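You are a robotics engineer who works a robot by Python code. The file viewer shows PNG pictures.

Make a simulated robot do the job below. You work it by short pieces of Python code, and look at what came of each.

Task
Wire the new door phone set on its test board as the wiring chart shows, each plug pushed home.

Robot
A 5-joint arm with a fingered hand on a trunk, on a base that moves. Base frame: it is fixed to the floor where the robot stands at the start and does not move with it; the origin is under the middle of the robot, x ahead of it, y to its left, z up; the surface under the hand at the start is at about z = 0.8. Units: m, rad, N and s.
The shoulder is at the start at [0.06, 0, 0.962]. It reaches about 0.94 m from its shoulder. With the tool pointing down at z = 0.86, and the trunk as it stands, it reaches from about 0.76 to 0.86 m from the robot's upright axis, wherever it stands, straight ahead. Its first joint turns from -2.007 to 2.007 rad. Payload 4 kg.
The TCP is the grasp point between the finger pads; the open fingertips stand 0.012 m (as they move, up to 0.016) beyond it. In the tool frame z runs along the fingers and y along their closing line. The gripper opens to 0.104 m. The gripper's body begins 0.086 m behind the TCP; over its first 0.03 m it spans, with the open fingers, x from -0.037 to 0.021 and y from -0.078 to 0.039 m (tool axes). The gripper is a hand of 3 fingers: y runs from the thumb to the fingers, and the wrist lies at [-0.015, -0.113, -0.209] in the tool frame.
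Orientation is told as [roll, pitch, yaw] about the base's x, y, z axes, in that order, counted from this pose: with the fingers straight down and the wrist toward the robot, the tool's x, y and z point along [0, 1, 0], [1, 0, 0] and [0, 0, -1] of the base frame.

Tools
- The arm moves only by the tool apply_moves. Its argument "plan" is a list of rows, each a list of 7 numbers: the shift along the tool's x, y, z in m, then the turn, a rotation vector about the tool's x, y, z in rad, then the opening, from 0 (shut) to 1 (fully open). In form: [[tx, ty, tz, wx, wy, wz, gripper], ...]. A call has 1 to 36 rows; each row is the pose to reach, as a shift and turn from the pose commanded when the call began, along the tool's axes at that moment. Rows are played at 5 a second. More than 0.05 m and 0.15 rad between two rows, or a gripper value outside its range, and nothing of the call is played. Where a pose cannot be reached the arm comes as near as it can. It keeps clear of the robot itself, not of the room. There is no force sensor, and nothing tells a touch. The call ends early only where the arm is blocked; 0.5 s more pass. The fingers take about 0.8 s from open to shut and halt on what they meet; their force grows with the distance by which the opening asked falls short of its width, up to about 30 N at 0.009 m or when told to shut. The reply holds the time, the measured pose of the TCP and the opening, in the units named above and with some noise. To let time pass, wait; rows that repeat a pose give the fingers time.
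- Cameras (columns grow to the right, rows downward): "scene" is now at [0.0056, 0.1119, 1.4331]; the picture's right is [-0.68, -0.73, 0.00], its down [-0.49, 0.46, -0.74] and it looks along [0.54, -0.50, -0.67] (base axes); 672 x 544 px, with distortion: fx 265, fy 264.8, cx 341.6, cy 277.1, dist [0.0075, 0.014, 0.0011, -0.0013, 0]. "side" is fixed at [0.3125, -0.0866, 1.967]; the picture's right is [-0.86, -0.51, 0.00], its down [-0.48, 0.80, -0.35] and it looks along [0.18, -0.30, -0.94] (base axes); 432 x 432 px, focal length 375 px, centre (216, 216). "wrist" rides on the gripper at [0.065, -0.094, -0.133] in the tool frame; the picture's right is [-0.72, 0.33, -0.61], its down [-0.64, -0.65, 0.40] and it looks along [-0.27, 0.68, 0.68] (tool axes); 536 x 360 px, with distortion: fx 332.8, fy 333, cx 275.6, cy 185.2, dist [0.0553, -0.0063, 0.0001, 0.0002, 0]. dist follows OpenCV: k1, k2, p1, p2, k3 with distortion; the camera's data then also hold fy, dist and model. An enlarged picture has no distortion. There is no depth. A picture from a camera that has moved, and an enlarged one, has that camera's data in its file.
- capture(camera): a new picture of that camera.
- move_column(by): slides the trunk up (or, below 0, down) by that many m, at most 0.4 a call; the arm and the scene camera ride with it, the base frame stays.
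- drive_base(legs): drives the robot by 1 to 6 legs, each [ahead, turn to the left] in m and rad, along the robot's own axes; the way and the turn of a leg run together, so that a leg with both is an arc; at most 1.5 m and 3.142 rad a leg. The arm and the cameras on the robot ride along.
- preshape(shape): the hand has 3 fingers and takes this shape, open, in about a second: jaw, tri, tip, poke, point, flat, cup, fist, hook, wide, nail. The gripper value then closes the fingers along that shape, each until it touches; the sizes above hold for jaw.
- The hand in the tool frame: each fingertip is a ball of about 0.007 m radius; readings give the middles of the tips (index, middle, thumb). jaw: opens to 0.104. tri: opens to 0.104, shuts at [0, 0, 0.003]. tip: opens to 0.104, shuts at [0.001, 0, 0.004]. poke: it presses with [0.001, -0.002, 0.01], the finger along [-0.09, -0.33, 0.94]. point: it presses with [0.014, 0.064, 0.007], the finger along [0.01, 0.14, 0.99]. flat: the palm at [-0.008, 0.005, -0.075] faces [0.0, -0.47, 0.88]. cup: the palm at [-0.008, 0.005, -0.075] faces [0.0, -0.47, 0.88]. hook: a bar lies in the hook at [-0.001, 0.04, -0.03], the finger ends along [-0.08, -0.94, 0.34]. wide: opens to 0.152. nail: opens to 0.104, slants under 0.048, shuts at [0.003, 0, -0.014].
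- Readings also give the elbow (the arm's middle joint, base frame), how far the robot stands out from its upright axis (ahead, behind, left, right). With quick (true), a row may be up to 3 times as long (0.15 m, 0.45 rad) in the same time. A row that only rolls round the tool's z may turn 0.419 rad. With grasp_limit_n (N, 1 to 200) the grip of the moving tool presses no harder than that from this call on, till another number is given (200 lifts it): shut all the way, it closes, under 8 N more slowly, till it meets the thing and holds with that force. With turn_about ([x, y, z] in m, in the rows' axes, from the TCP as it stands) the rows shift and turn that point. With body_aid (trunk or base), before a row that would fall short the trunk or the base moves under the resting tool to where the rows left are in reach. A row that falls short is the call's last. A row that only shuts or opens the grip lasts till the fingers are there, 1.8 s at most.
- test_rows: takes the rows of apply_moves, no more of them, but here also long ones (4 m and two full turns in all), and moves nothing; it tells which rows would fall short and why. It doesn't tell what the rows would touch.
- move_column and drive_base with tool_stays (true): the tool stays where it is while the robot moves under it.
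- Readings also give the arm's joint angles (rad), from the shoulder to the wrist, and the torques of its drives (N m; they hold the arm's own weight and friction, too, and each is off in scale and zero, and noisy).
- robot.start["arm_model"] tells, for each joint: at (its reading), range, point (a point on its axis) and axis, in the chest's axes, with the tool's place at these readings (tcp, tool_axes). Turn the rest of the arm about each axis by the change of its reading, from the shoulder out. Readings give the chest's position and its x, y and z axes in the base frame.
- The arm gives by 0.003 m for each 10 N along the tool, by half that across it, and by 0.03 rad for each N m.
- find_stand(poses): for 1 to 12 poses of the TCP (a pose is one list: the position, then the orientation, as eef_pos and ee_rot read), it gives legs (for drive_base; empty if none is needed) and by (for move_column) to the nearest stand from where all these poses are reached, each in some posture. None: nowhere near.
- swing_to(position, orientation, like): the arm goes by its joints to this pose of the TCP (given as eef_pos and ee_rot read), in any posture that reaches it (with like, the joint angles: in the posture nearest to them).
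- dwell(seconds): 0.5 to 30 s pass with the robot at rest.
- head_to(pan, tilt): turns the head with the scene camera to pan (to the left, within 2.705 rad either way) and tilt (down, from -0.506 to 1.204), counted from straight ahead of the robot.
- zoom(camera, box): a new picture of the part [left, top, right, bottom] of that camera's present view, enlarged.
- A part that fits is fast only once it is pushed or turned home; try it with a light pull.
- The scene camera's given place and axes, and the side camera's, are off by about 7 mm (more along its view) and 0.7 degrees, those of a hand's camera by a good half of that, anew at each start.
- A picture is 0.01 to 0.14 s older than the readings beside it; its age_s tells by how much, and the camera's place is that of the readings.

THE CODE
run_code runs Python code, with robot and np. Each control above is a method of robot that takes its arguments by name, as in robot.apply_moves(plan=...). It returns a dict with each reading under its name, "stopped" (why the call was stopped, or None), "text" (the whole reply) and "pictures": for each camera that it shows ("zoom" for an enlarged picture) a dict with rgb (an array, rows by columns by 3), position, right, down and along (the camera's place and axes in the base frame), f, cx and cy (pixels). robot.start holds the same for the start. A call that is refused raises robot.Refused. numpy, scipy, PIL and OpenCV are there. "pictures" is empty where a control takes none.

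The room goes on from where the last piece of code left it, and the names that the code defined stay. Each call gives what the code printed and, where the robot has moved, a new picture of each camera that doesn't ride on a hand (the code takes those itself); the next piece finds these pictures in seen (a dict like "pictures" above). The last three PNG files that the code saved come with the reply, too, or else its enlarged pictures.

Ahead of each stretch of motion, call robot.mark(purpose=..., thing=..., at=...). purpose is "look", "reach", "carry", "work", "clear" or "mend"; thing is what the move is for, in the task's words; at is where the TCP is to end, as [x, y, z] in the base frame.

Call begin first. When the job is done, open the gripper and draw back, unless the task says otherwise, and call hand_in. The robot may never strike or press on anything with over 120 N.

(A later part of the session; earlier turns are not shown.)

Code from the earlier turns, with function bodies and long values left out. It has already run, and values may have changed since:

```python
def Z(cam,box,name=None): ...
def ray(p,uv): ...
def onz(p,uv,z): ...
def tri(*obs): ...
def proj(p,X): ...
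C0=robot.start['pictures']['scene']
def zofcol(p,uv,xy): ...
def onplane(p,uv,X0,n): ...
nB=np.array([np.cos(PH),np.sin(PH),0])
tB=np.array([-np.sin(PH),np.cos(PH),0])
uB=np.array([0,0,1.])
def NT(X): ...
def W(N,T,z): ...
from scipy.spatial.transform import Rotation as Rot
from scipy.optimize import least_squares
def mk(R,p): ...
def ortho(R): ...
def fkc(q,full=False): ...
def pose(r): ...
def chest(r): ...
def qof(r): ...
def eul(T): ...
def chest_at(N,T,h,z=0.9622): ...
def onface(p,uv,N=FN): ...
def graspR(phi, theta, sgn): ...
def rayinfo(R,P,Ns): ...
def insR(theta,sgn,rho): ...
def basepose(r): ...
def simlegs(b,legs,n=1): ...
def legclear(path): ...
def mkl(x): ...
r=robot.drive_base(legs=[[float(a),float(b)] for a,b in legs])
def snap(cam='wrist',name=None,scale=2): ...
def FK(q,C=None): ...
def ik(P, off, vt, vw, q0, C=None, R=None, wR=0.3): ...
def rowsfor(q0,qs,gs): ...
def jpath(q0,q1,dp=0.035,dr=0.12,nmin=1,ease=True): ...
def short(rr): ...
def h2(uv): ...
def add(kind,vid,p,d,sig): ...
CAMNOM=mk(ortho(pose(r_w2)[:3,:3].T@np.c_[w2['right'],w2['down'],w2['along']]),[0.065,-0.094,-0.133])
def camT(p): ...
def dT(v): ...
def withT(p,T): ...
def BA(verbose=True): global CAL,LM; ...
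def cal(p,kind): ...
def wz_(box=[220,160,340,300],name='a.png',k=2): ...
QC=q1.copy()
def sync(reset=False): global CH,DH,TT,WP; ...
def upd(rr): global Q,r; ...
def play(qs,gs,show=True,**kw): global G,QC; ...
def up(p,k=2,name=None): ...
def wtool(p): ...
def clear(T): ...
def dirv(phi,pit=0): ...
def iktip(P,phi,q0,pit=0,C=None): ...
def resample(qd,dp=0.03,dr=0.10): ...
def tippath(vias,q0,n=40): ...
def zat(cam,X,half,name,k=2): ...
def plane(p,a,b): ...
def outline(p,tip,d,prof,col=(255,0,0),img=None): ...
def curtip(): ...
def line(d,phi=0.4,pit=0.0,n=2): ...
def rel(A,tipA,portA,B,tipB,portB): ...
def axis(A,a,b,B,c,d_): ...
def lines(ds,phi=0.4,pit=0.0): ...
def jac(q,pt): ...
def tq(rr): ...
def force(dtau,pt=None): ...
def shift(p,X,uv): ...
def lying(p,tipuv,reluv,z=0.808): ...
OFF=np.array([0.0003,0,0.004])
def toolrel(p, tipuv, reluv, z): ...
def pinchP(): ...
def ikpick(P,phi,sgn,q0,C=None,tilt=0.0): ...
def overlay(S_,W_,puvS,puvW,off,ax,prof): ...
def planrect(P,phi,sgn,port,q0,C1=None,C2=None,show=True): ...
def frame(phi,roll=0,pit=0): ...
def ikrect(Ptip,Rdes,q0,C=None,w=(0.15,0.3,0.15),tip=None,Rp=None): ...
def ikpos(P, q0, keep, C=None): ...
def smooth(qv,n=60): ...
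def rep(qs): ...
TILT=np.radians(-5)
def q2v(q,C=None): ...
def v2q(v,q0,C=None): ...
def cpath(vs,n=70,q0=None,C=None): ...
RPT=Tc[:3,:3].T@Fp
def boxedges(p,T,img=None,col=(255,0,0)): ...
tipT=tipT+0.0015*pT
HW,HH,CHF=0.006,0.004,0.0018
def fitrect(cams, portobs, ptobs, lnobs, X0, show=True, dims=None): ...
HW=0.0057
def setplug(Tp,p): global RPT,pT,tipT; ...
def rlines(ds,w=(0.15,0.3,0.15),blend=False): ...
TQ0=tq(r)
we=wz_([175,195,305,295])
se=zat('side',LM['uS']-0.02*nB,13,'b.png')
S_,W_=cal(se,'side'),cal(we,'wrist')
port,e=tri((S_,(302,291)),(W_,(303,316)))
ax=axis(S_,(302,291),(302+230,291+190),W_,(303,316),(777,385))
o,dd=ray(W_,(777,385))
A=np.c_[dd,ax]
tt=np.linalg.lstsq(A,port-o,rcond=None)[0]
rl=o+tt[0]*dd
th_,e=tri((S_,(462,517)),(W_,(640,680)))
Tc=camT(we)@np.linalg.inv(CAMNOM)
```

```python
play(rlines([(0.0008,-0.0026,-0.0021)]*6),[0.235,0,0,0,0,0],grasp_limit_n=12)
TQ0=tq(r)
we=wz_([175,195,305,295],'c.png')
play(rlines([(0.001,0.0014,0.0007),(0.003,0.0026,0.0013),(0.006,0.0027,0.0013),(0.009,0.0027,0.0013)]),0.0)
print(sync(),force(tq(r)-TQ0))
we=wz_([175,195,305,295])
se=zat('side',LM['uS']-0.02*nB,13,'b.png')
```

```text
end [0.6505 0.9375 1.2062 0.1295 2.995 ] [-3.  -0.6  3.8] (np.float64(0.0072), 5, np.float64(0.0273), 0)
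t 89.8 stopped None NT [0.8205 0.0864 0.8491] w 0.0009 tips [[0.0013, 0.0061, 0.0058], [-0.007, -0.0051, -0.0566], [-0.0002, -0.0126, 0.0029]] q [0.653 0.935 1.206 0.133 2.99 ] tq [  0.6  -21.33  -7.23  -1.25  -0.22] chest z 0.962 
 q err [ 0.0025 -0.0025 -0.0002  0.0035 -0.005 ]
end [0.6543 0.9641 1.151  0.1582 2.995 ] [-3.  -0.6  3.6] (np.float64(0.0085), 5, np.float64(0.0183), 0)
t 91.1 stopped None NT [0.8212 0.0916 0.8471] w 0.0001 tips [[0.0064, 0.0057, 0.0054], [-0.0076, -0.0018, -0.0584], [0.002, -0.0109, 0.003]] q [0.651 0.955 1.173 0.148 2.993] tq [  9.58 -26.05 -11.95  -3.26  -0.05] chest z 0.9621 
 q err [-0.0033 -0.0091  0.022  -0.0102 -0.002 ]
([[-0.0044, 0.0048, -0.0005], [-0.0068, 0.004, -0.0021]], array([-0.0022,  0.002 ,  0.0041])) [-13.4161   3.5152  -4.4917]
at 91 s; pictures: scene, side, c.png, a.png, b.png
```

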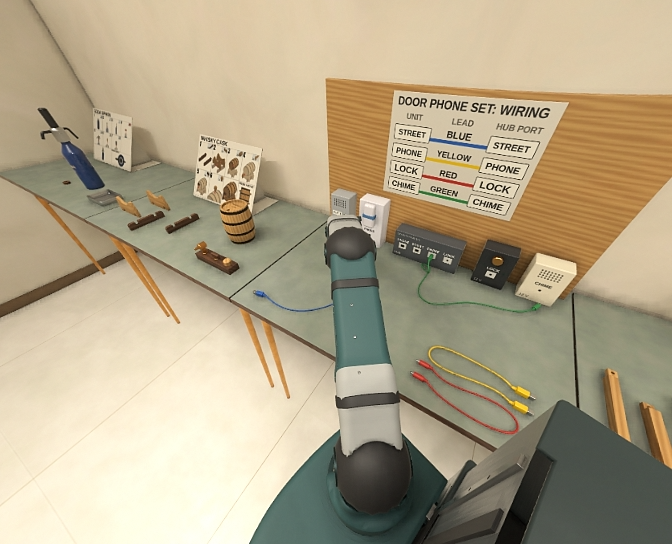

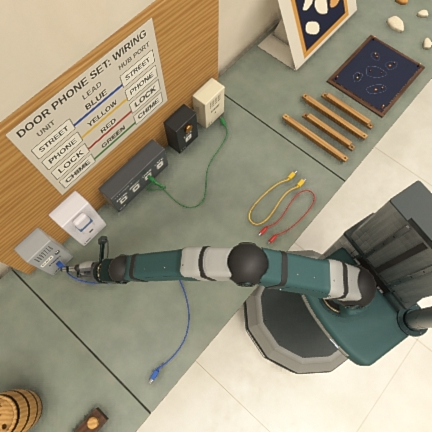

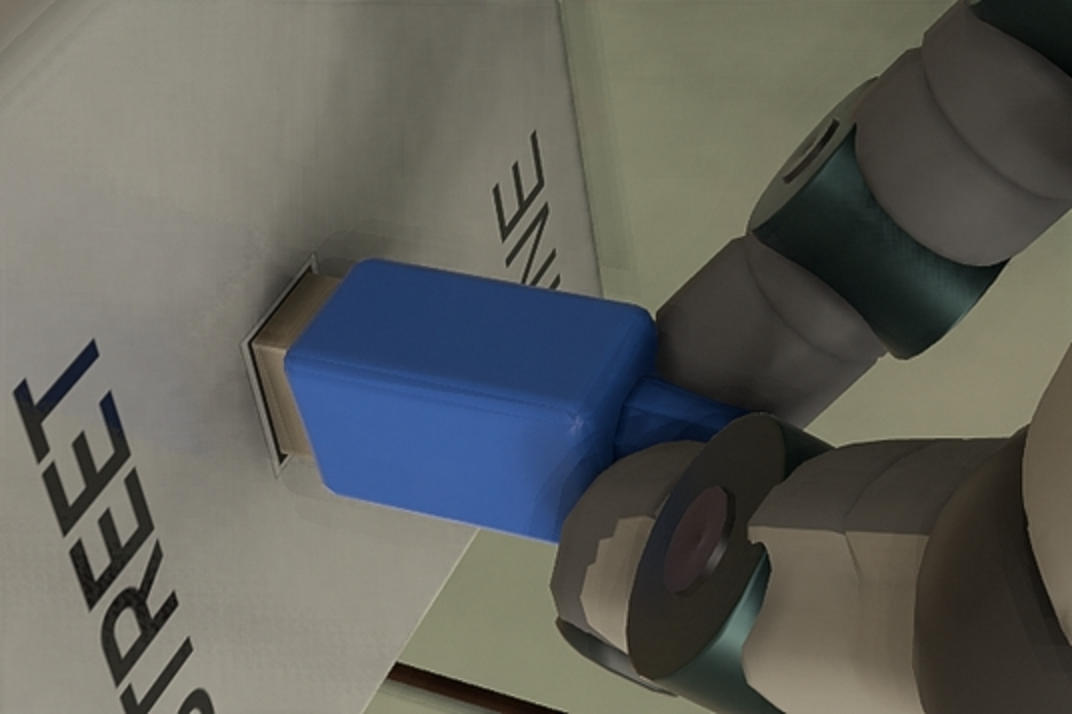

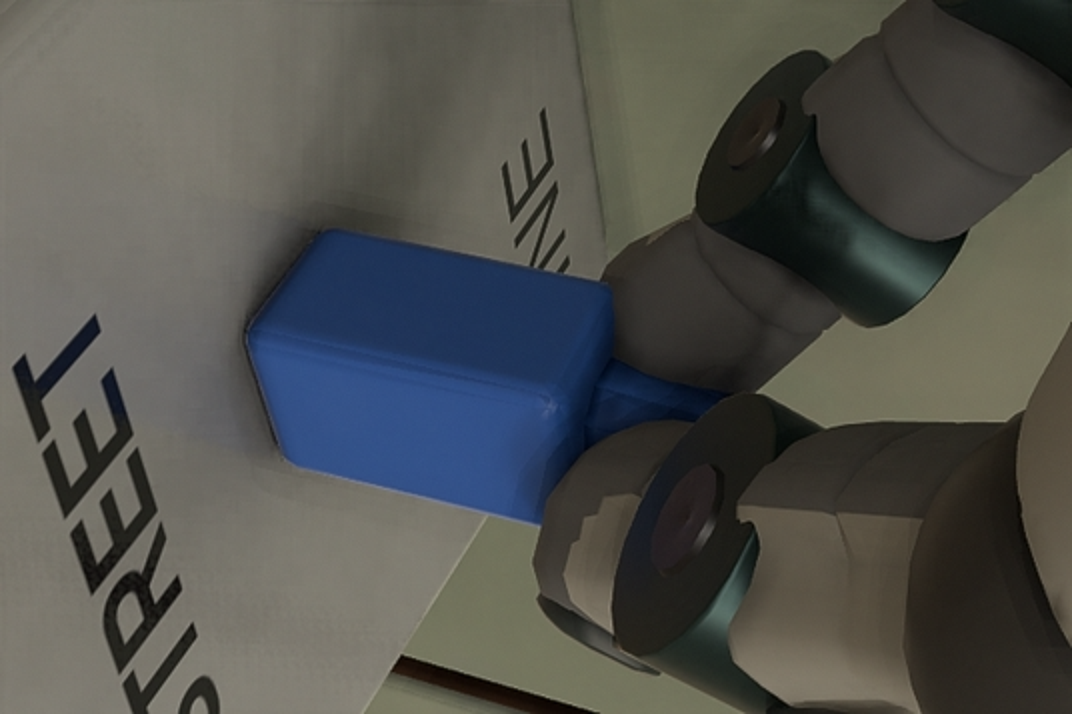

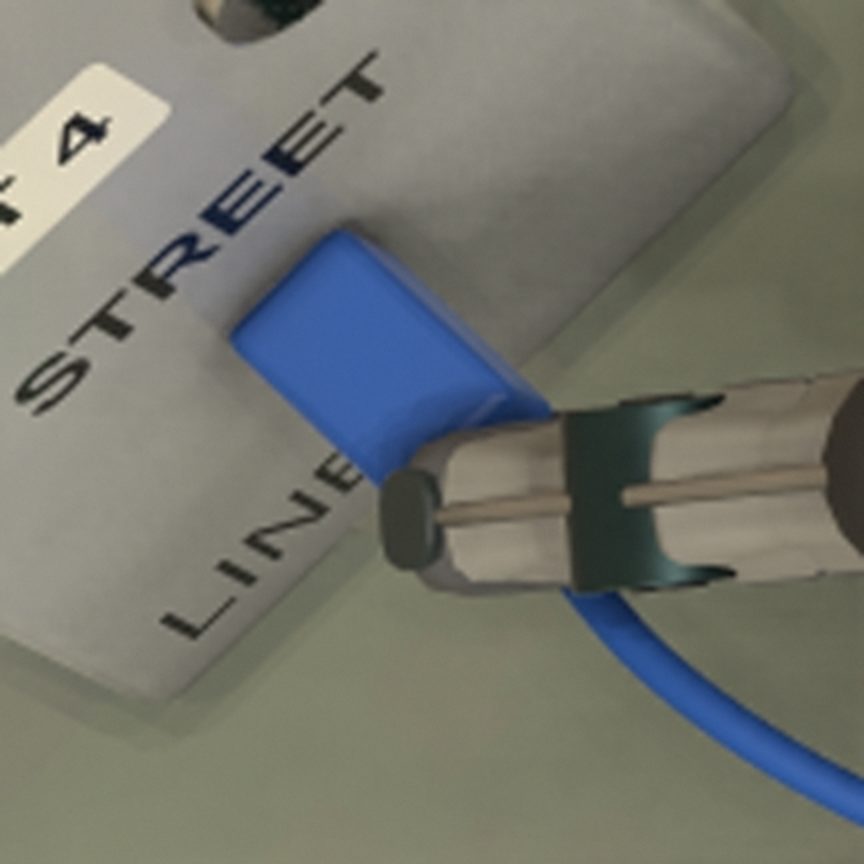

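```python
play(rlines([(-0.004,0,0),(-0.008,0,0),(-0.0105,0,0)]),0.0)
print(sync(),force(tq(r)-TQ0))
se=zat('side',LM['uS']-0.02*nB,13,'a.png')
sb=up(Z('side',[135,355,170,390]),2,'b.png')
```

```text
end [0.6469 0.9365 1.204  0.1328 2.995 ] [-3.  -0.6  4. ] (np.float64(0.0082), 5, np.float64(0.0304), 0)
t 92.1 stopped None NT [0.8206 0.0879 0.8502] w 0.0 tips [[0.0072, 0.004, 0.0042], [-0.0076, -0.0018, -0.0584], [0.003, -0.0102, 0.003]] q [0.648 0.937 1.201 0.136 2.998] tq [ -0.27 -23.13  -8.25  -1.59  -0.46] chest z 0.9618 
 q err [ 0.0011  0.0005 -0.003   0.0032  0.003 ]
([[0.0023, 0.001, 0.002], [0.0022, -0.0012, 0.001]], array([ 0.0031,  0.0019, -0.0045])) [ 1.3502 -0.3675 -2.3101]
at 92 s; pictures: scene, side, a.png, b.png
```

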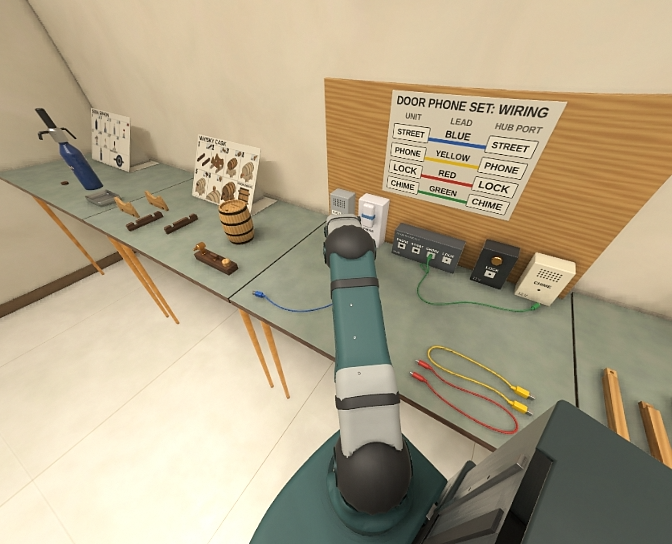

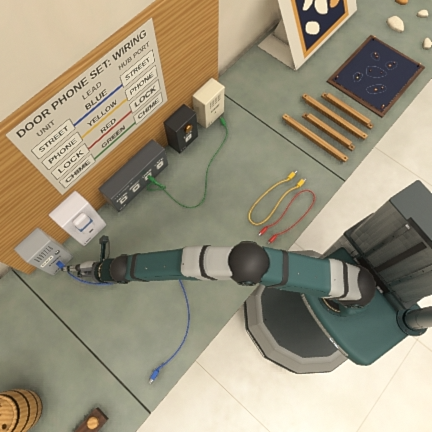

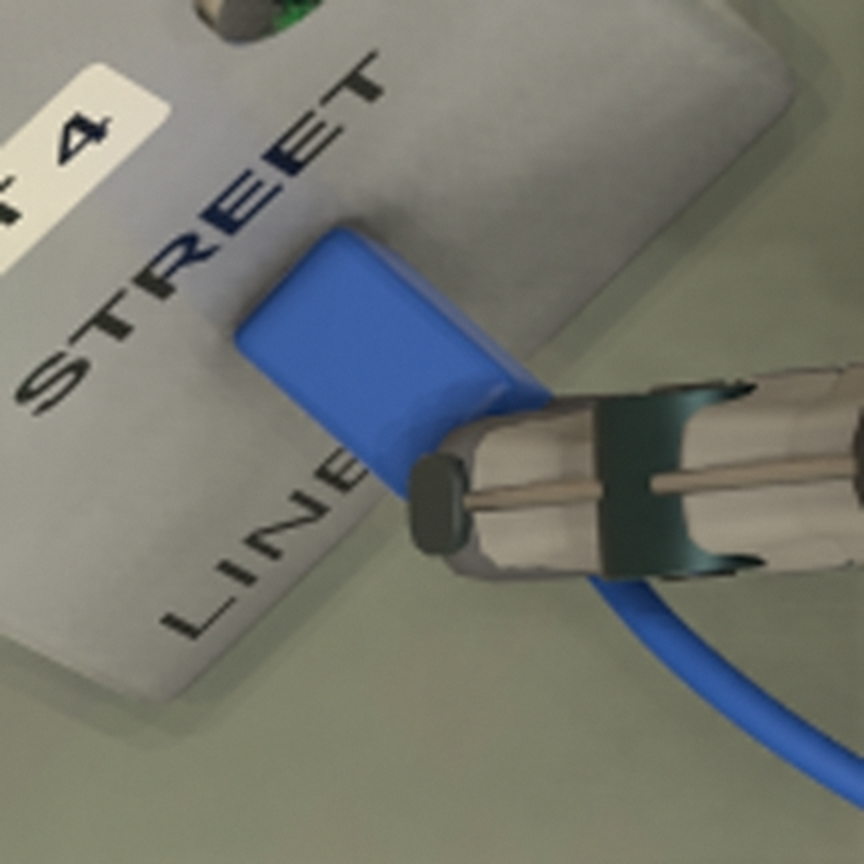

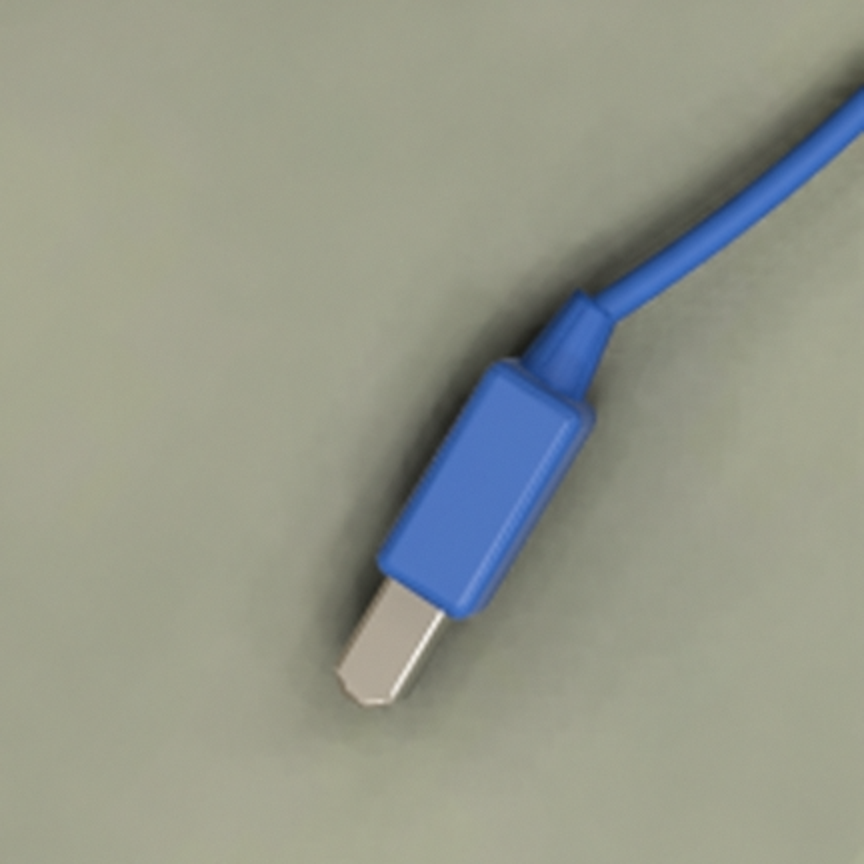

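```python
S_=cal(sb,'side')
fB,phB=lying(S_,(418,592),(538,379),0.8165)
PB=W(*fB)-0.0145*dirv(phB);PB[2]=0.8095
def standfor(Ptip,Rdes,heading,N,q0,tip,Rp,T0,z=0.9622):
    def f(x):
        q,err,e=ikrect_raw(Ptip,Rdes,q0,chest_at(N,x[0],heading,z),tip,Rp);return [err[2]]
    s=least_squares(f,[T0],diff_step=1e-3);q,err,e=ikrect_raw(Ptip,Rdes,q0,chest_at(N,s.x[0],heading,z),tip,Rp)
    return s.x[0],q,err,e
def ikrect_raw(Ptip,Rdes,q0,C,tip,Rp,w=(0.15,0.3,0.15)):
    q,_,e=ikrect(Ptip,Rdes,q0,C,w,tip,Rp);return q,np.degrees(NT(Rot.from_matrix(FK(q,C)[:3,:3]@Rp@Rdes.T).as_rotvec())),e
for dphi in (0,-1.5,-3):
    qg,th,e=ikpick(PB,phB+dphi,1,np.array([0.3,0.5,2.1,-0.6,1.03]),tilt=np.radians(-5));Tg=FK(qg)
    Rp=Tg[:3,:3].T@frame(phB+dphi+2.5);tp=OFF+0.027*Rp[:,0]
    print(dphi,'theta',round(th,1),qg,clear(Tg))
    for hd,N in ((75,0.09),(45,0.09),(30,0.09)):
        T_,q,err,e=standfor(LM['hS']+0.016*nB,frame(0.4,90),hd,N,np.array([0.6,1.1,0.8,0.2,2.95]),tp,Rp,-0.75)
        print('   ',hd,N,round(T_,3),q,err.round(1),round(e,4),round(legclear(np.array([[N,T_]])),3))
```

```text
tip [0.416  0.1362 0.8165] rel [0.4217 0.1112 0.8165] phi 102.8 len 0.0257
0 theta 57.9 [ 0.2603  0.5778  2.2558 -0.882   1.1379] (np.float64(-0.0012), 1, np.float64(0.368), 5)
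    75 0.09 -0.667 [0.8339 0.9632 1.1127 0.2459 2.995 ] [-3.6 -0.5  0. ] 0.0 0.013
    45 0.09 -0.638 [0.3103 0.8674 1.2953 0.1591 2.995 ] [-3.6 -0.5 -0. ] 0.0 0.016
    30 0.09 -0.62 [0.0485 0.8366 1.3536 0.1316 2.995 ] [-3.6 -0.5  0. ] 0.0 0.019
-1.5 theta 62.3 [ 0.2604  0.6164  2.2644 -0.9863  1.1939] (np.float64(-0.0012), 1, np.float64(0.3688), 5)
    75 0.09 -0.598 [0.9109 0.8714 1.2939 0.1464 2.995 ] [-3.2 -0.3  0. ] 0.0 0.024
    45 0.09 -0.571 [0.3873 0.7906 1.447  0.0741 2.995 ] [-3.2 -0.3  0. ] 0.0 0.031
    30 0.09 -0.555 [0.1255 0.7639 1.4974 0.0505 2.995 ] [-3.2 -0.3  0. ] 0.0 0.037
-3 theta 67.7 [ 0.2602  0.6685  2.2669 -1.1113  1.2577] (np.float64(-0.0012), 1, np.float64(0.3701), 5)
    75 0.09 -0.52 [1.0036 0.799  1.4388 0.0623 2.995 ] [-2.7 -0.2  0. ] 0.0 0.051
    45 0.09 -0.496 [ 0.48    0.7278  1.5731 -0.0008  2.995 ] [-2.7 -0.2  0. ] 0.0 0.063
    30 0.09 -0.481 [ 0.2182  0.7038  1.6181 -0.0218  2.995 ] [-2.7 -0.2 -0. ] 0.0 0.071
at 92 s; pictures: none, as the robot has not moved
```

```python
T_=FK(QC);v0=q2v(QC)
qpre,th,e=ikpick(PB+[0,0,0.02],phB-0.3,1,np.array([0.26,0.55,2.25,-0.85,1.13]),tilt=TILT);print(th)
vp=q2v(qpre)
va=v0+np.r_[-0.022*T_[:3,2]+0.001*uB,0,0];vb=v0+np.r_[-0.055*T_[:3,2]+0.02*uB,0,-0.05]
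qs1=resample(cpath([va,vb]),0.022,0.1)
robot.mark(purpose='clear',thing='blue plug in STREET unit',at=list(vb[:3]))
play([QC,QC]+qs1,0.24,grasp_limit_n=200)
se=zat('side',LM['uS']-0.02*nB,13,'c.png')
qs=resample(cpath([0.5*vb+0.5*vp+np.r_[0,0,0.04,0,0],vp+np.r_[0.01*nB-0.015*tB+0.03*uB,0.02,0.08],vp]),0.036,0.115);rep(qs)
robot.mark(purpose='reach',thing='other blue lead plug',at=list(PB))
play(qs,0.24)
print(sync(True),NT(pinchP()))
wa=wz_([215,195,335,295])
sa=zat('side',pinchP(),20,'b.png')
```

```text
58.70448490090229
t 94.3 stopped None NT [0.7781 0.0507 0.8731] w 0.0262 tips [[-0.0006, 0.0197, 0.0043], [-0.0089, -0.0039, -0.0477], [-0.0006, -0.0208, 0.0034]] q [0.658 0.747 1.492 0.03  2.941] tq [ -0.23 -18.03  -5.68  -0.69  -0.26] chest z 0.9615 
 q err [ 0.0022  0.0019 -0.0002 -0.006  -0.004 ]
20 rows; min table 0.0188 min board 0.0786
[[0.766, 0.055, 0.876], [0.722, 0.064, 0.884], [0.662, 0.075, 0.89], [0.593, 0.085, 0.892], [0.519, 0.089, 0.887], [0.456, 0.093, 0.874], [0.424, 0.111, 0.846], [0.42, 0.119, 0.831]]
t 98.7 stopped None NT [0.4225 0.1161 0.8295] w 0.0262 tips [[-0.0006, 0.0197, 0.0043], [-0.0089, -0.0039, -0.0477], [-0.0006, -0.0208, 0.0034]] q [ 0.264  0.529  2.271 -0.862  1.14 ] tq [ -0.81 -12.69  -2.83  -0.95  -0.23] chest z 0.9616 
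 q err [ 0.0036  0.0043  0.0029 -0.0102 -0.0087]
([[0.0008, -0.0002, -0.0022], [0.0001, -0.0013, -0.001]], array([-0.0032, -0.0069, -0.0009])) [0.4222 0.1202 0.8271]
at 99 s; pictures: scene, side, c.png, a.png, b.png
```

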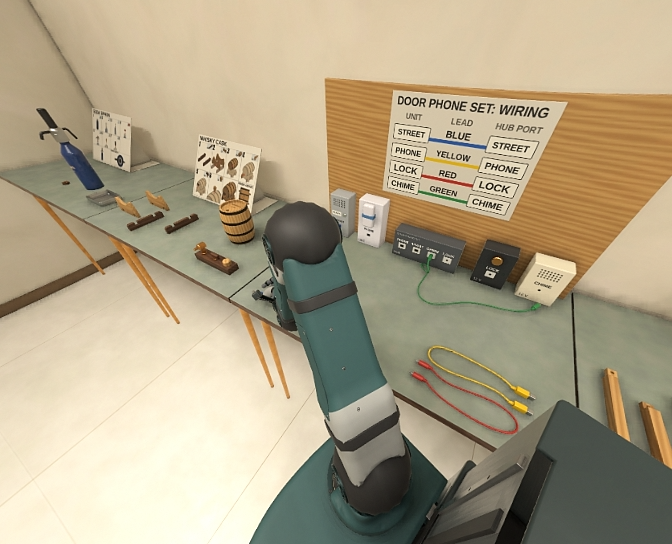

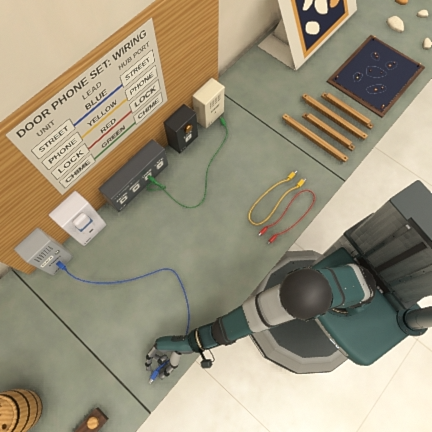

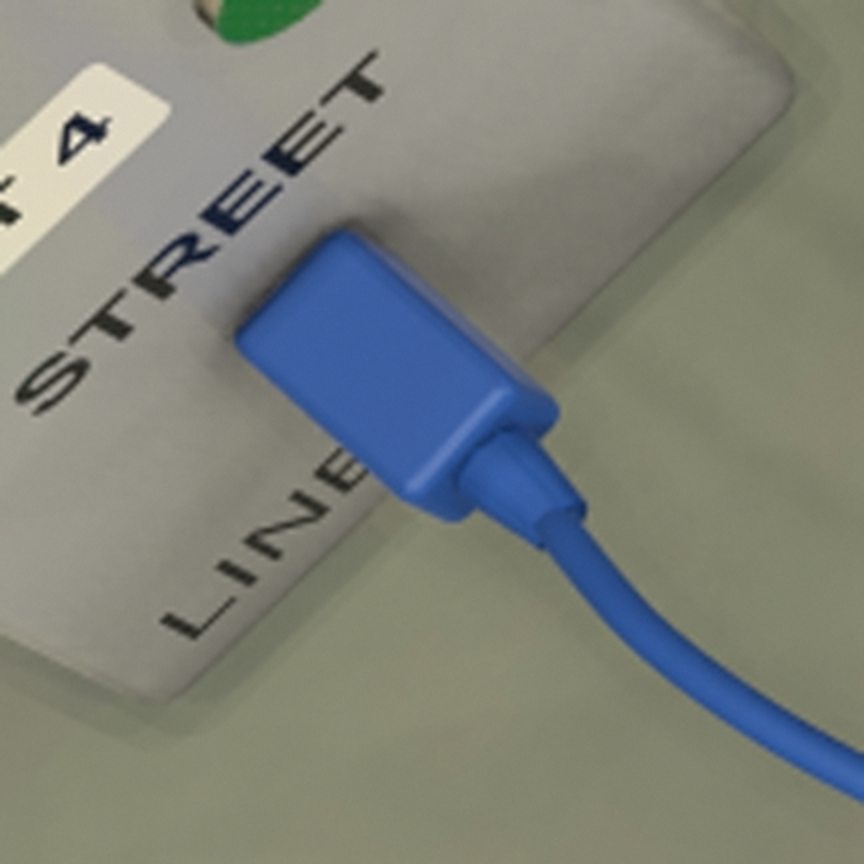

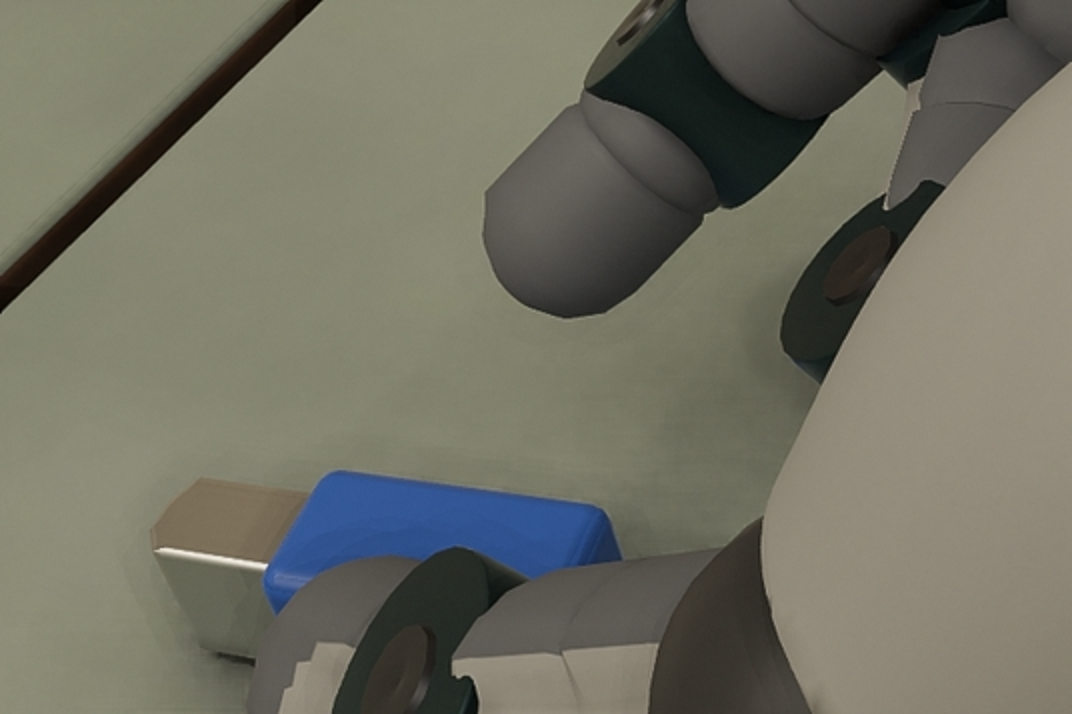

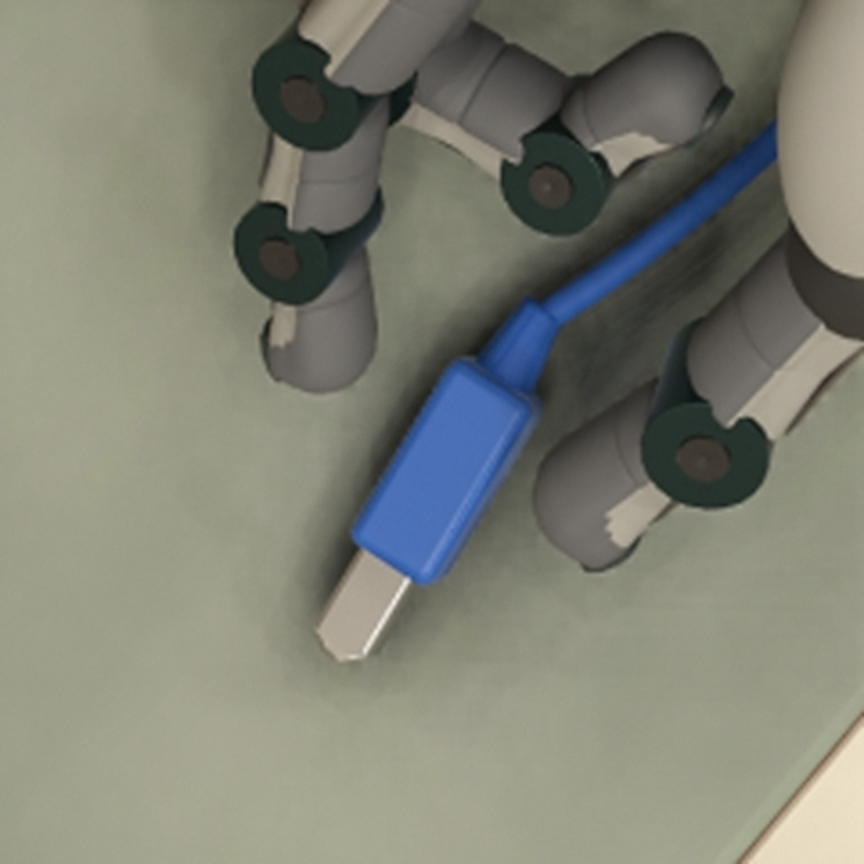

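```python
def centre(S_,W_,front,back,idx,thb):
    f=[tri((S_,a),(W_,b))[0] for a,b in front];i_=tri((S_,idx[0]),(W_,idx[1]))[0];t_=tri((S_,thb[0]),(W_,thb[1]))[0]
    F=np.mean(f,0);m=0.53*i_+0.47*t_
    print('front',NT(F),'index',NT(i_),'thumb',NT(t_));return F-m
S_,W_=cal(sa,'side'),cal(wa,'wrist')
v=centre(S_,W_,[((353,538),(335,473)),((425,581),(268,580))],None,((320,336),(572,231)),((599,503),(372,682)))
F_=frame(phB);print((F_.T@v)*1000)
Pg=pinchP()+v-0.0145*F_[:,0];print(NT(Pg));Pg[2]=0.8092
qg,th,e=ikpick(Pg,phB-0.3,1,QC,tilt=TILT);TQ0=tq(r);print(th)
play(jpath(QC,qg,dp=0.007),0.24)
print(force(tq(r)-TQ0))
wa=wz_([215,195,335,295],'a.png')
sa=zat('side',pinchP(),20,'b.png')
```

```text
front [0.416  0.1359 0.8166] index [0.4402 0.1216 0.8297] thumb [0.3994 0.1115 0.8287]
[ 19.7029   0.6896 -12.6106]
[0.4203 0.1251 0.8145]
59.857218434656204
t 99.5 stopped None NT [0.4208 0.1213 0.8118] w 0.0262 tips [[-0.0006, 0.0197, 0.0043], [-0.0089, -0.0039, -0.0477], [-0.0006, -0.0208, 0.0034]] q [ 0.257  0.59   2.253 -0.915  1.157] tq [ -0.98 -13.07  -1.93  -0.75  -0.26] chest z 0.9616 
 q err [ 0.0036 -0.0027  0.0033  0.0011 -0.0062]
[ 1.5198  2.4441 -0.6796]
at 100 s; pictures: scene, side, a.png, b.png
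```

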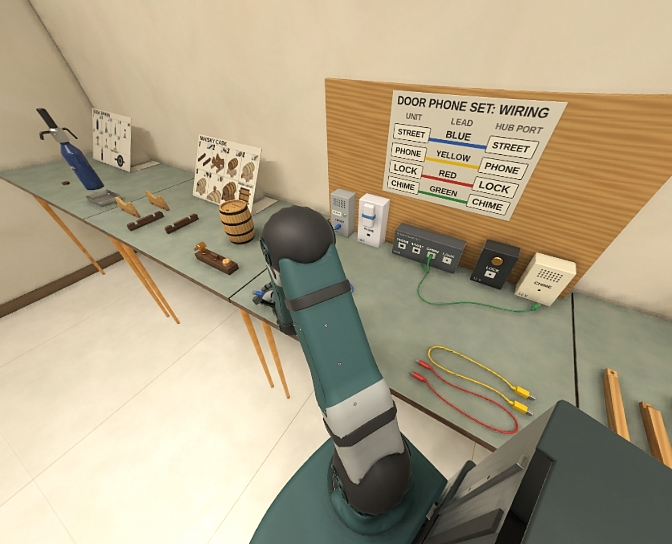

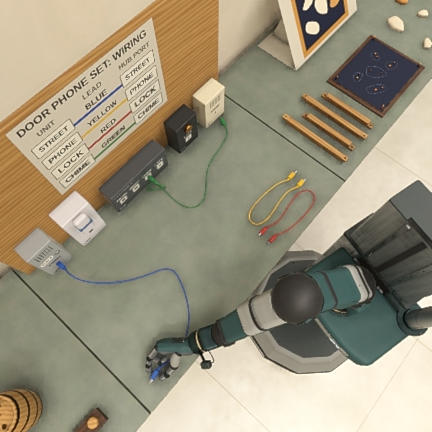

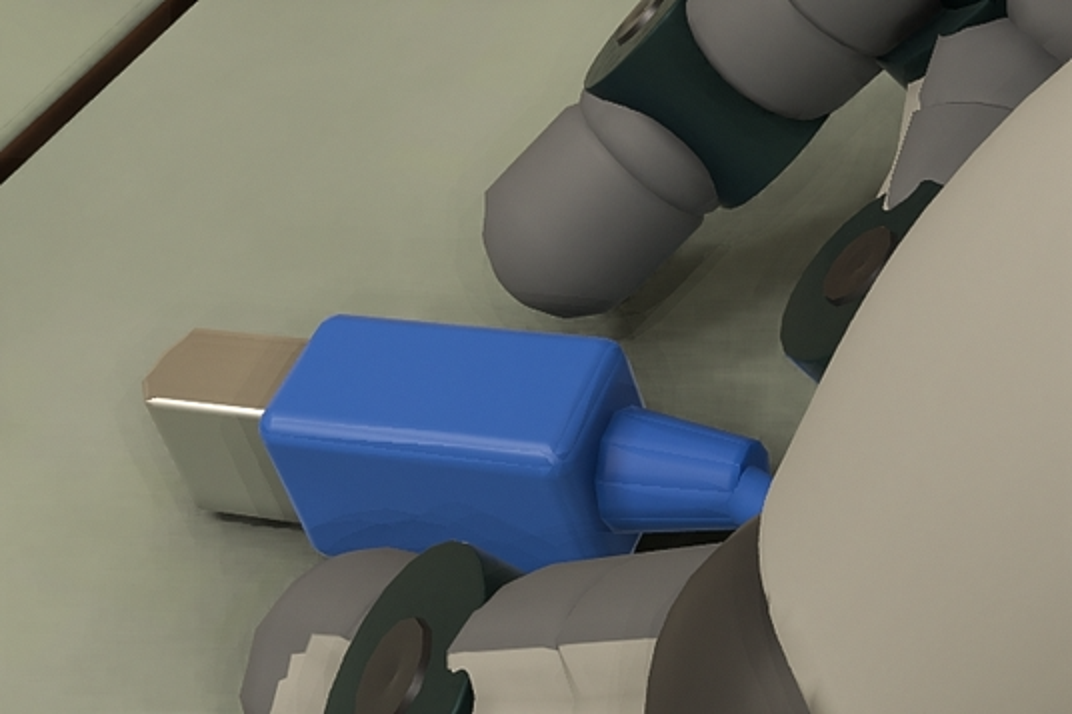

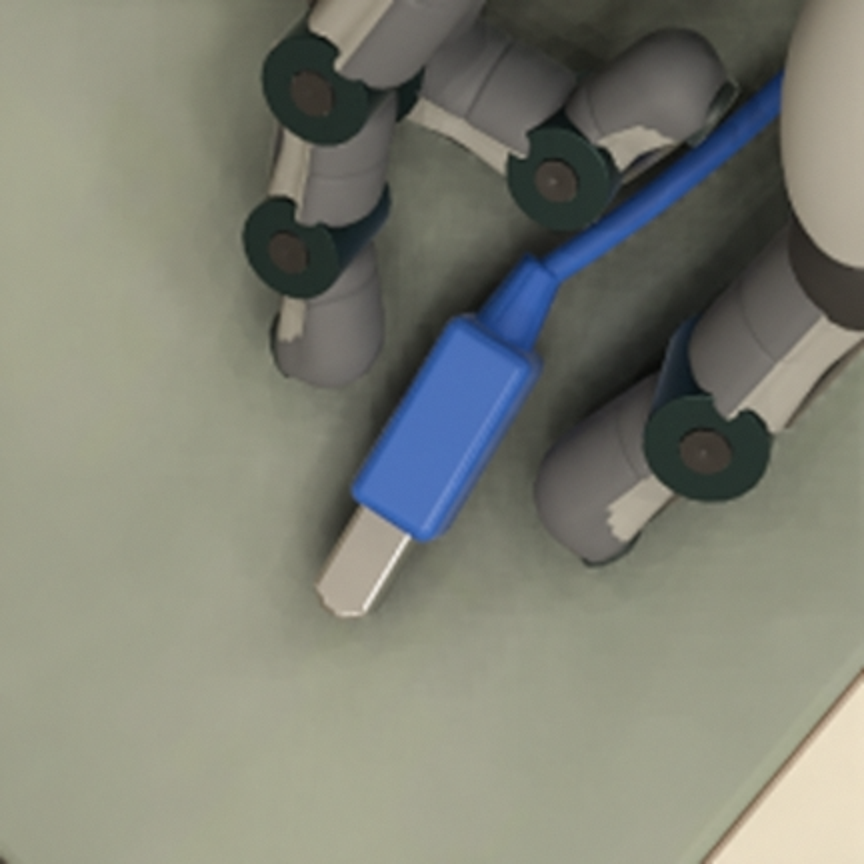

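```python
play([QC]*5,0.0,grasp_limit_n=10)
wa=wz_([215,195,335,295],'a.png')
sa=zat('side',pinchP(),20,'b.png')
```

```text
t 101.6 stopped None NT [0.4208 0.1213 0.8117] w 0.0114 tips [[0.0014, 0.0127, 0.0036], [-0.0093, -0.0033, -0.056], [-0.0003, -0.0093, 0.0021]] q [ 0.257  0.59   2.253 -0.913  1.155] tq [ -0.42 -13.    -3.07  -0.95  -0.23] chest z 0.9615 
 q err [ 0.0036 -0.0027  0.0033  0.0031 -0.0082]
at 102 s; pictures: scene, side, a.png, b.png
```

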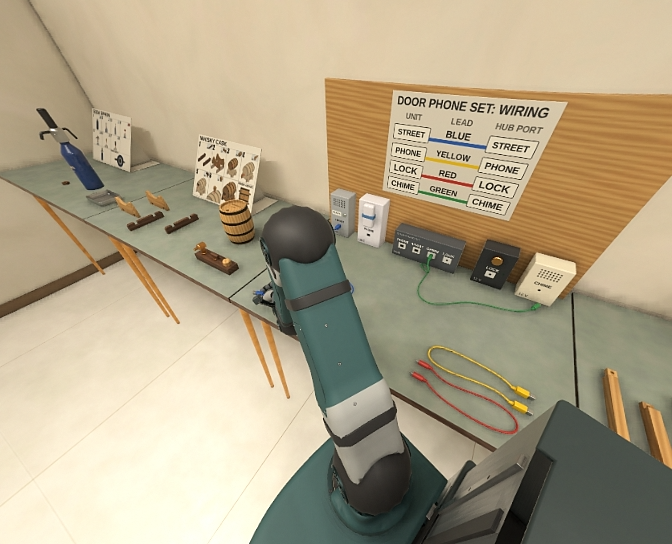

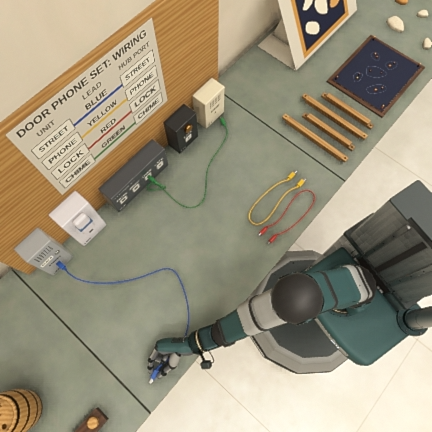

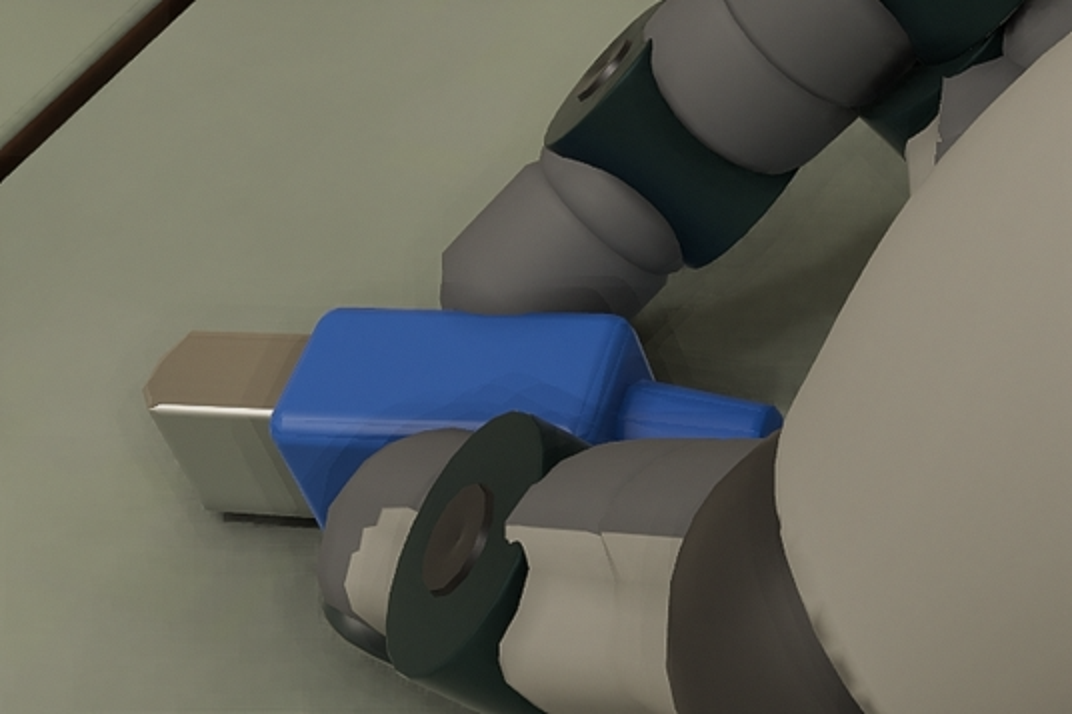

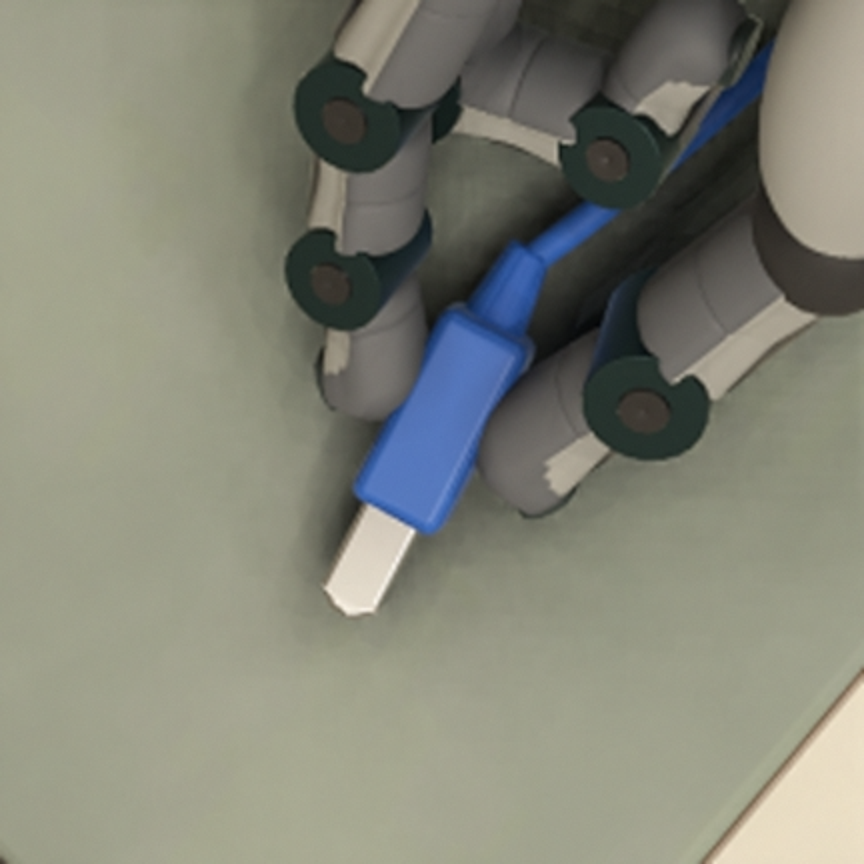

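```python
v0=q2v(QC)
robot.mark(purpose='carry',thing='blue lead plug to hub STREET port',at=list(LM['hS']-0.04*nB))
qs=resample(cpath([v0+np.r_[0,0,0.015,0,0],v0+np.r_[0.04*nB-0.02*tB+0.05*uB,0,0.15],v0+np.r_[0.10*nB-0.07*tB+0.075*uB,0.05,0.5]]),0.028,0.1);rep(qs)
play(qs,0.0);print(sync(True))
wa=wz_([215,195,335,295],'a.png')
sa=zat('side',pinchP(),16,'b.png')
```

```text
8 rows; min table 0.014 min board 0.2775
[[0.421, 0.122, 0.826], [0.473, 0.093, 0.867], [0.514, 0.058, 0.884], [0.52, 0.051, 0.885]]
t 103.6 stopped None NT [0.5192 0.0513 0.8862] w 0.0103 tips [[0.0014, 0.0117, 0.0033], [-0.0092, -0.0025, -0.0593], [0.0003, -0.0114, 0.0034]] q [ 0.457  0.379  2.304 -0.709  1.656] tq [ -0.03 -11.83  -3.87  -0.93  -0.3 ] chest z 0.9615 
 q err [ 0.0011  0.0007  0.0027 -0.0057 -0.0072]
([[-0.0007, 0.0014, -0.0007], [-0.0003, -0.0005, -0.0004]], array([-0.0048, -0.0038,  0.002 ]))
at 104 s; pictures: scene, side, a.png, b.png
```

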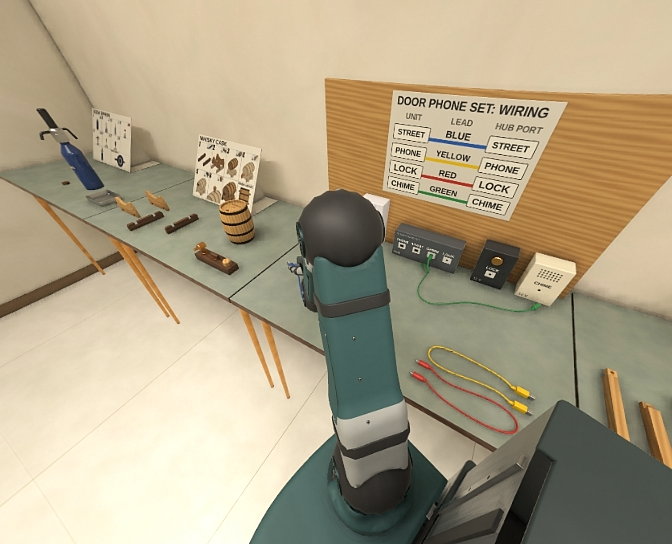

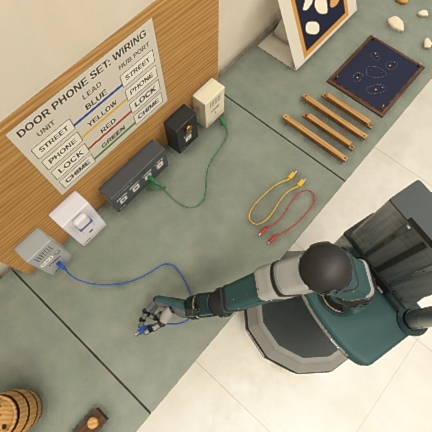

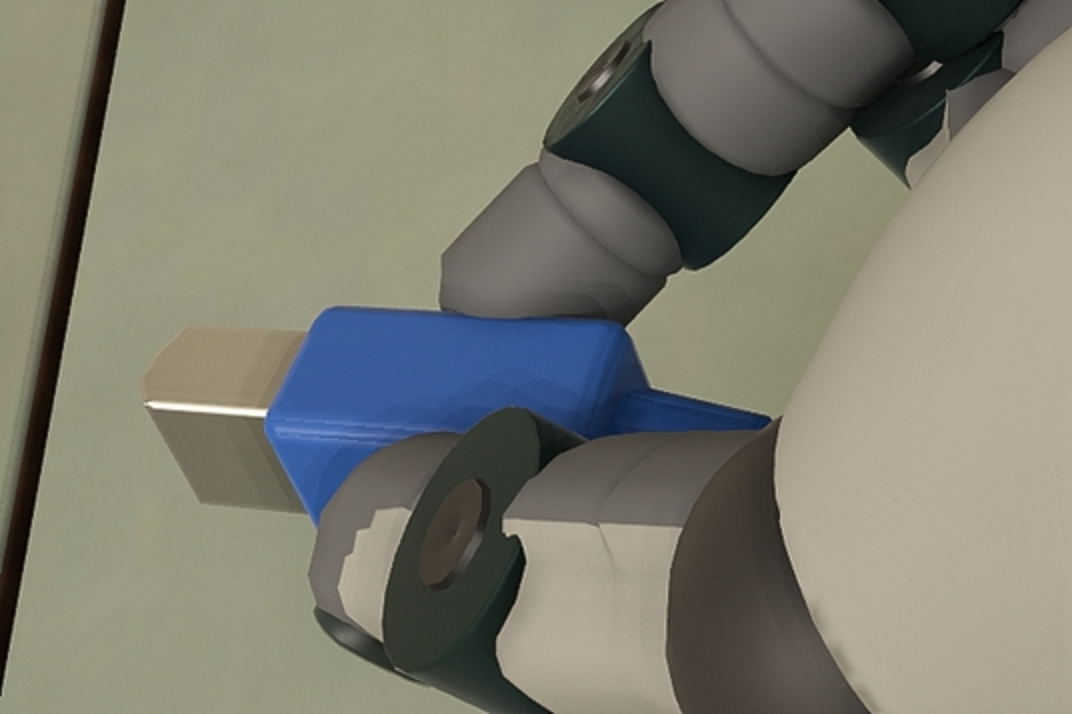

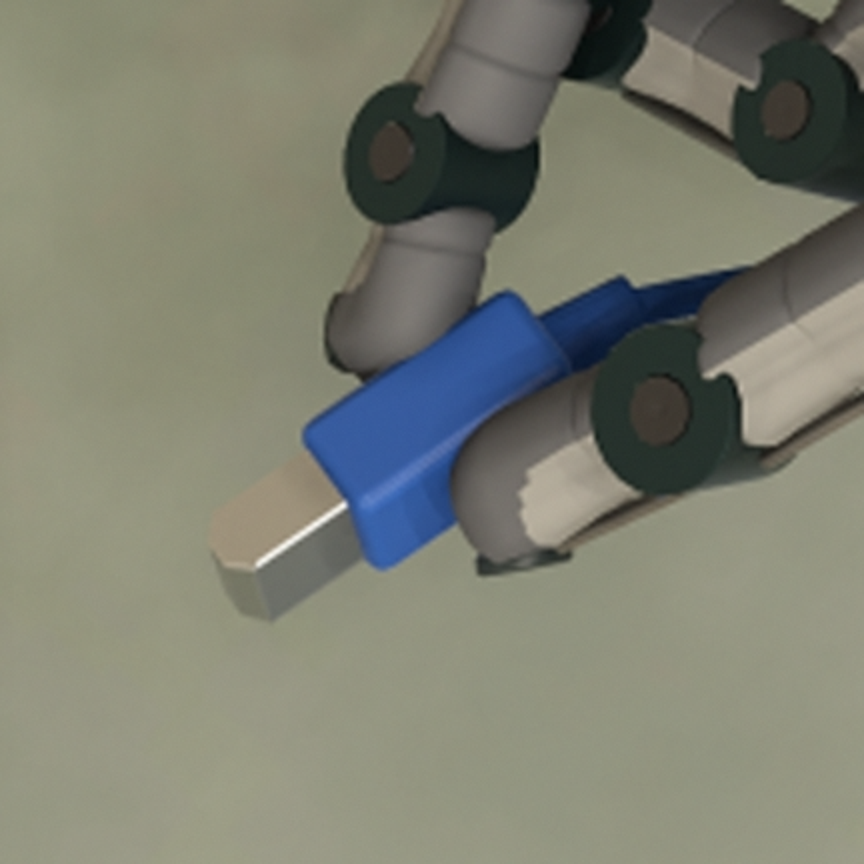

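```python
def fitplug(cams,ptobs,lnobs,T0):
    hw,hh=HW,HH
    P={'RT':(-CHF,-hw,hh),'RB':(-CHF,-hw,-hh),'LT':(-CHF,hw,hh),'LB':(-CHF,hw,-hh),'REL':(-0.0485,0,0)}
    L={'RT':(-hw,hh),'RB':(-hw,-hh),'LT':(hw,hh),'LB':(hw,-hh),'AX':(0,0),'bRB':(-0.0072,-0.0053),'bLT':(0.0072,0.0053),'bRT':(-0.0072,0.0053),'bLB':(0.0072,-0.0053)}
    def un(x): return T0@dT(x[:6]),[cams[0]]+[withT(c,camT(c)@dT(np.r_[x[6+2*i:8+2*i],0,0,0,0])) for i,c in enumerate(cams[1:])]
    def f(x):
        T,cs=un(x);e=[]
        for i,k,uv in ptobs: e+=list((proj(cs[i],(T@np.r_[P[k],1])[:3])-uv)*(0.5 if k=='REL' else 1))
        for i,k,uv in lnobs:
            A,B=[proj(cs[i],(T@np.r_[s_,L[k],1])[:3]) for s_ in (0,-0.04)];t=(B-A)/np.linalg.norm(B-A)
            e.append((t[0]*(uv[1]-A[1])-t[1]*(uv[0]-A[0]))*(0.6 if k[0]=='b' else 1))
        return np.r_[e,x[6:]/0.002]
    s=least_squares(f,np.zeros(6+2*(len(cams)-1)),x_scale=0.001);print('rms',np.sqrt(np.mean(s.fun**2)).round(2));return un(s.x)[0]
S_,W_=cal(sa,'side'),cal(wa,'wrist')
Tc=camT(wa)@np.linalg.inv(CAMNOM)
Tp=fitplug([W_,S_],[(0,'RB',(189,327)),(0,'RT',(147,403)),(0,'LT',(202,502)),(1,'RB',(213,518)),(1,'RT',(255,566)),(1,'LT',(271,620))],
 [(0,'RB',(307,332)),(0,'RT',(267,413)),(0,'LT',(308,514)),(0,'bRB',(335,307)),(0,'bRB',(610,321)),(1,'RB',(305,452)),(1,'RT',(346,503)),(1,'LT',(362,560)),(1,'bRB',(307,425)),(1,'bRB',(503,292))],Tc@mk(RPT,tipT))
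D=np.linalg.inv(Tc)@Tp;RPT=D[:3,:3];tipT=D[:3,3];pT=RPT[:,0];print(RPT,tipT,RPT.T@(tipT-OFF),np.degrees(np.arctan2(pT[2],pT[0])))
for hd,N in ((75,0.075),(75,0.06)):
    T_,q,err,e=standfor(LM['hS']+0.008*nB,frame(0.4),hd,N,np.array([0.8,1.0,1.0,0.2,2.95]),tipT,RPT,-0.65)
    print('   ',hd,N,round(T_,3),q,err.round(1),round(e,4),round(legclear(np.array([[N,T_]])),3))
# table leg from two scene pictures
C1=cal(seen['scene'],'scene');C0c=cal(C0,'scene')
for a,b in [((259,476),(272,387)),((284,460),(288,398))]: print('foot',NT(onz(C0c,a,0)),NT(onz(C1,b,0)))
for a0,a1,b0,b1 in [((259,476),(212,420),(272,387),(243,314)),((284,460),(252,398),(288,398),(266,327))]:
    n0,n1=plane(C0c,a0,a1),plane(C1,b0,b1)
    for z in (0,0.3,0.7):
        X=np.linalg.solve(np.array([n0,n1,uB]),[n0@C0c['position'],n1@C1['position'],z]);print(NT(X),end=' ')
    print()
```

```text
rms 1.82
[[ 0.5266 -0.85    0.0117]
 [-0.033  -0.0342 -0.9989]
 [ 0.8495  0.5256 -0.046 ]] [0.0117 0.0006 0.029 ] [ 0.0272  0.0034 -0.0016] 58.20426879438624
    75 0.075 -0.665 [0.8431 0.9705 1.1048 0.2274 2.995 ] [-6.1 -0.8  0. ] 0.0 0.028
    75 0.06 -0.673 [0.8431 1.0326 0.9856 0.2846 2.995 ] [-6.1 -0.8 -0. ] 0.0 0.043
foot [0.4239 0.2568 0.    ] [0.4257 0.2628 0.    ]
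foot [0.4196 0.1427 0.    ] [0.4256 0.1488 0.    ]
[0.4222 0.2561 0.    ] [0.4183 0.2559 0.3   ] [0.4131 0.2556 0.7   ] 
[0.4217 0.1429 0.    ] [0.4215 0.1447 0.3   ] [0.4213 0.1472 0.7   ]
at 104 s; pictures: none, as the robot has not moved
```

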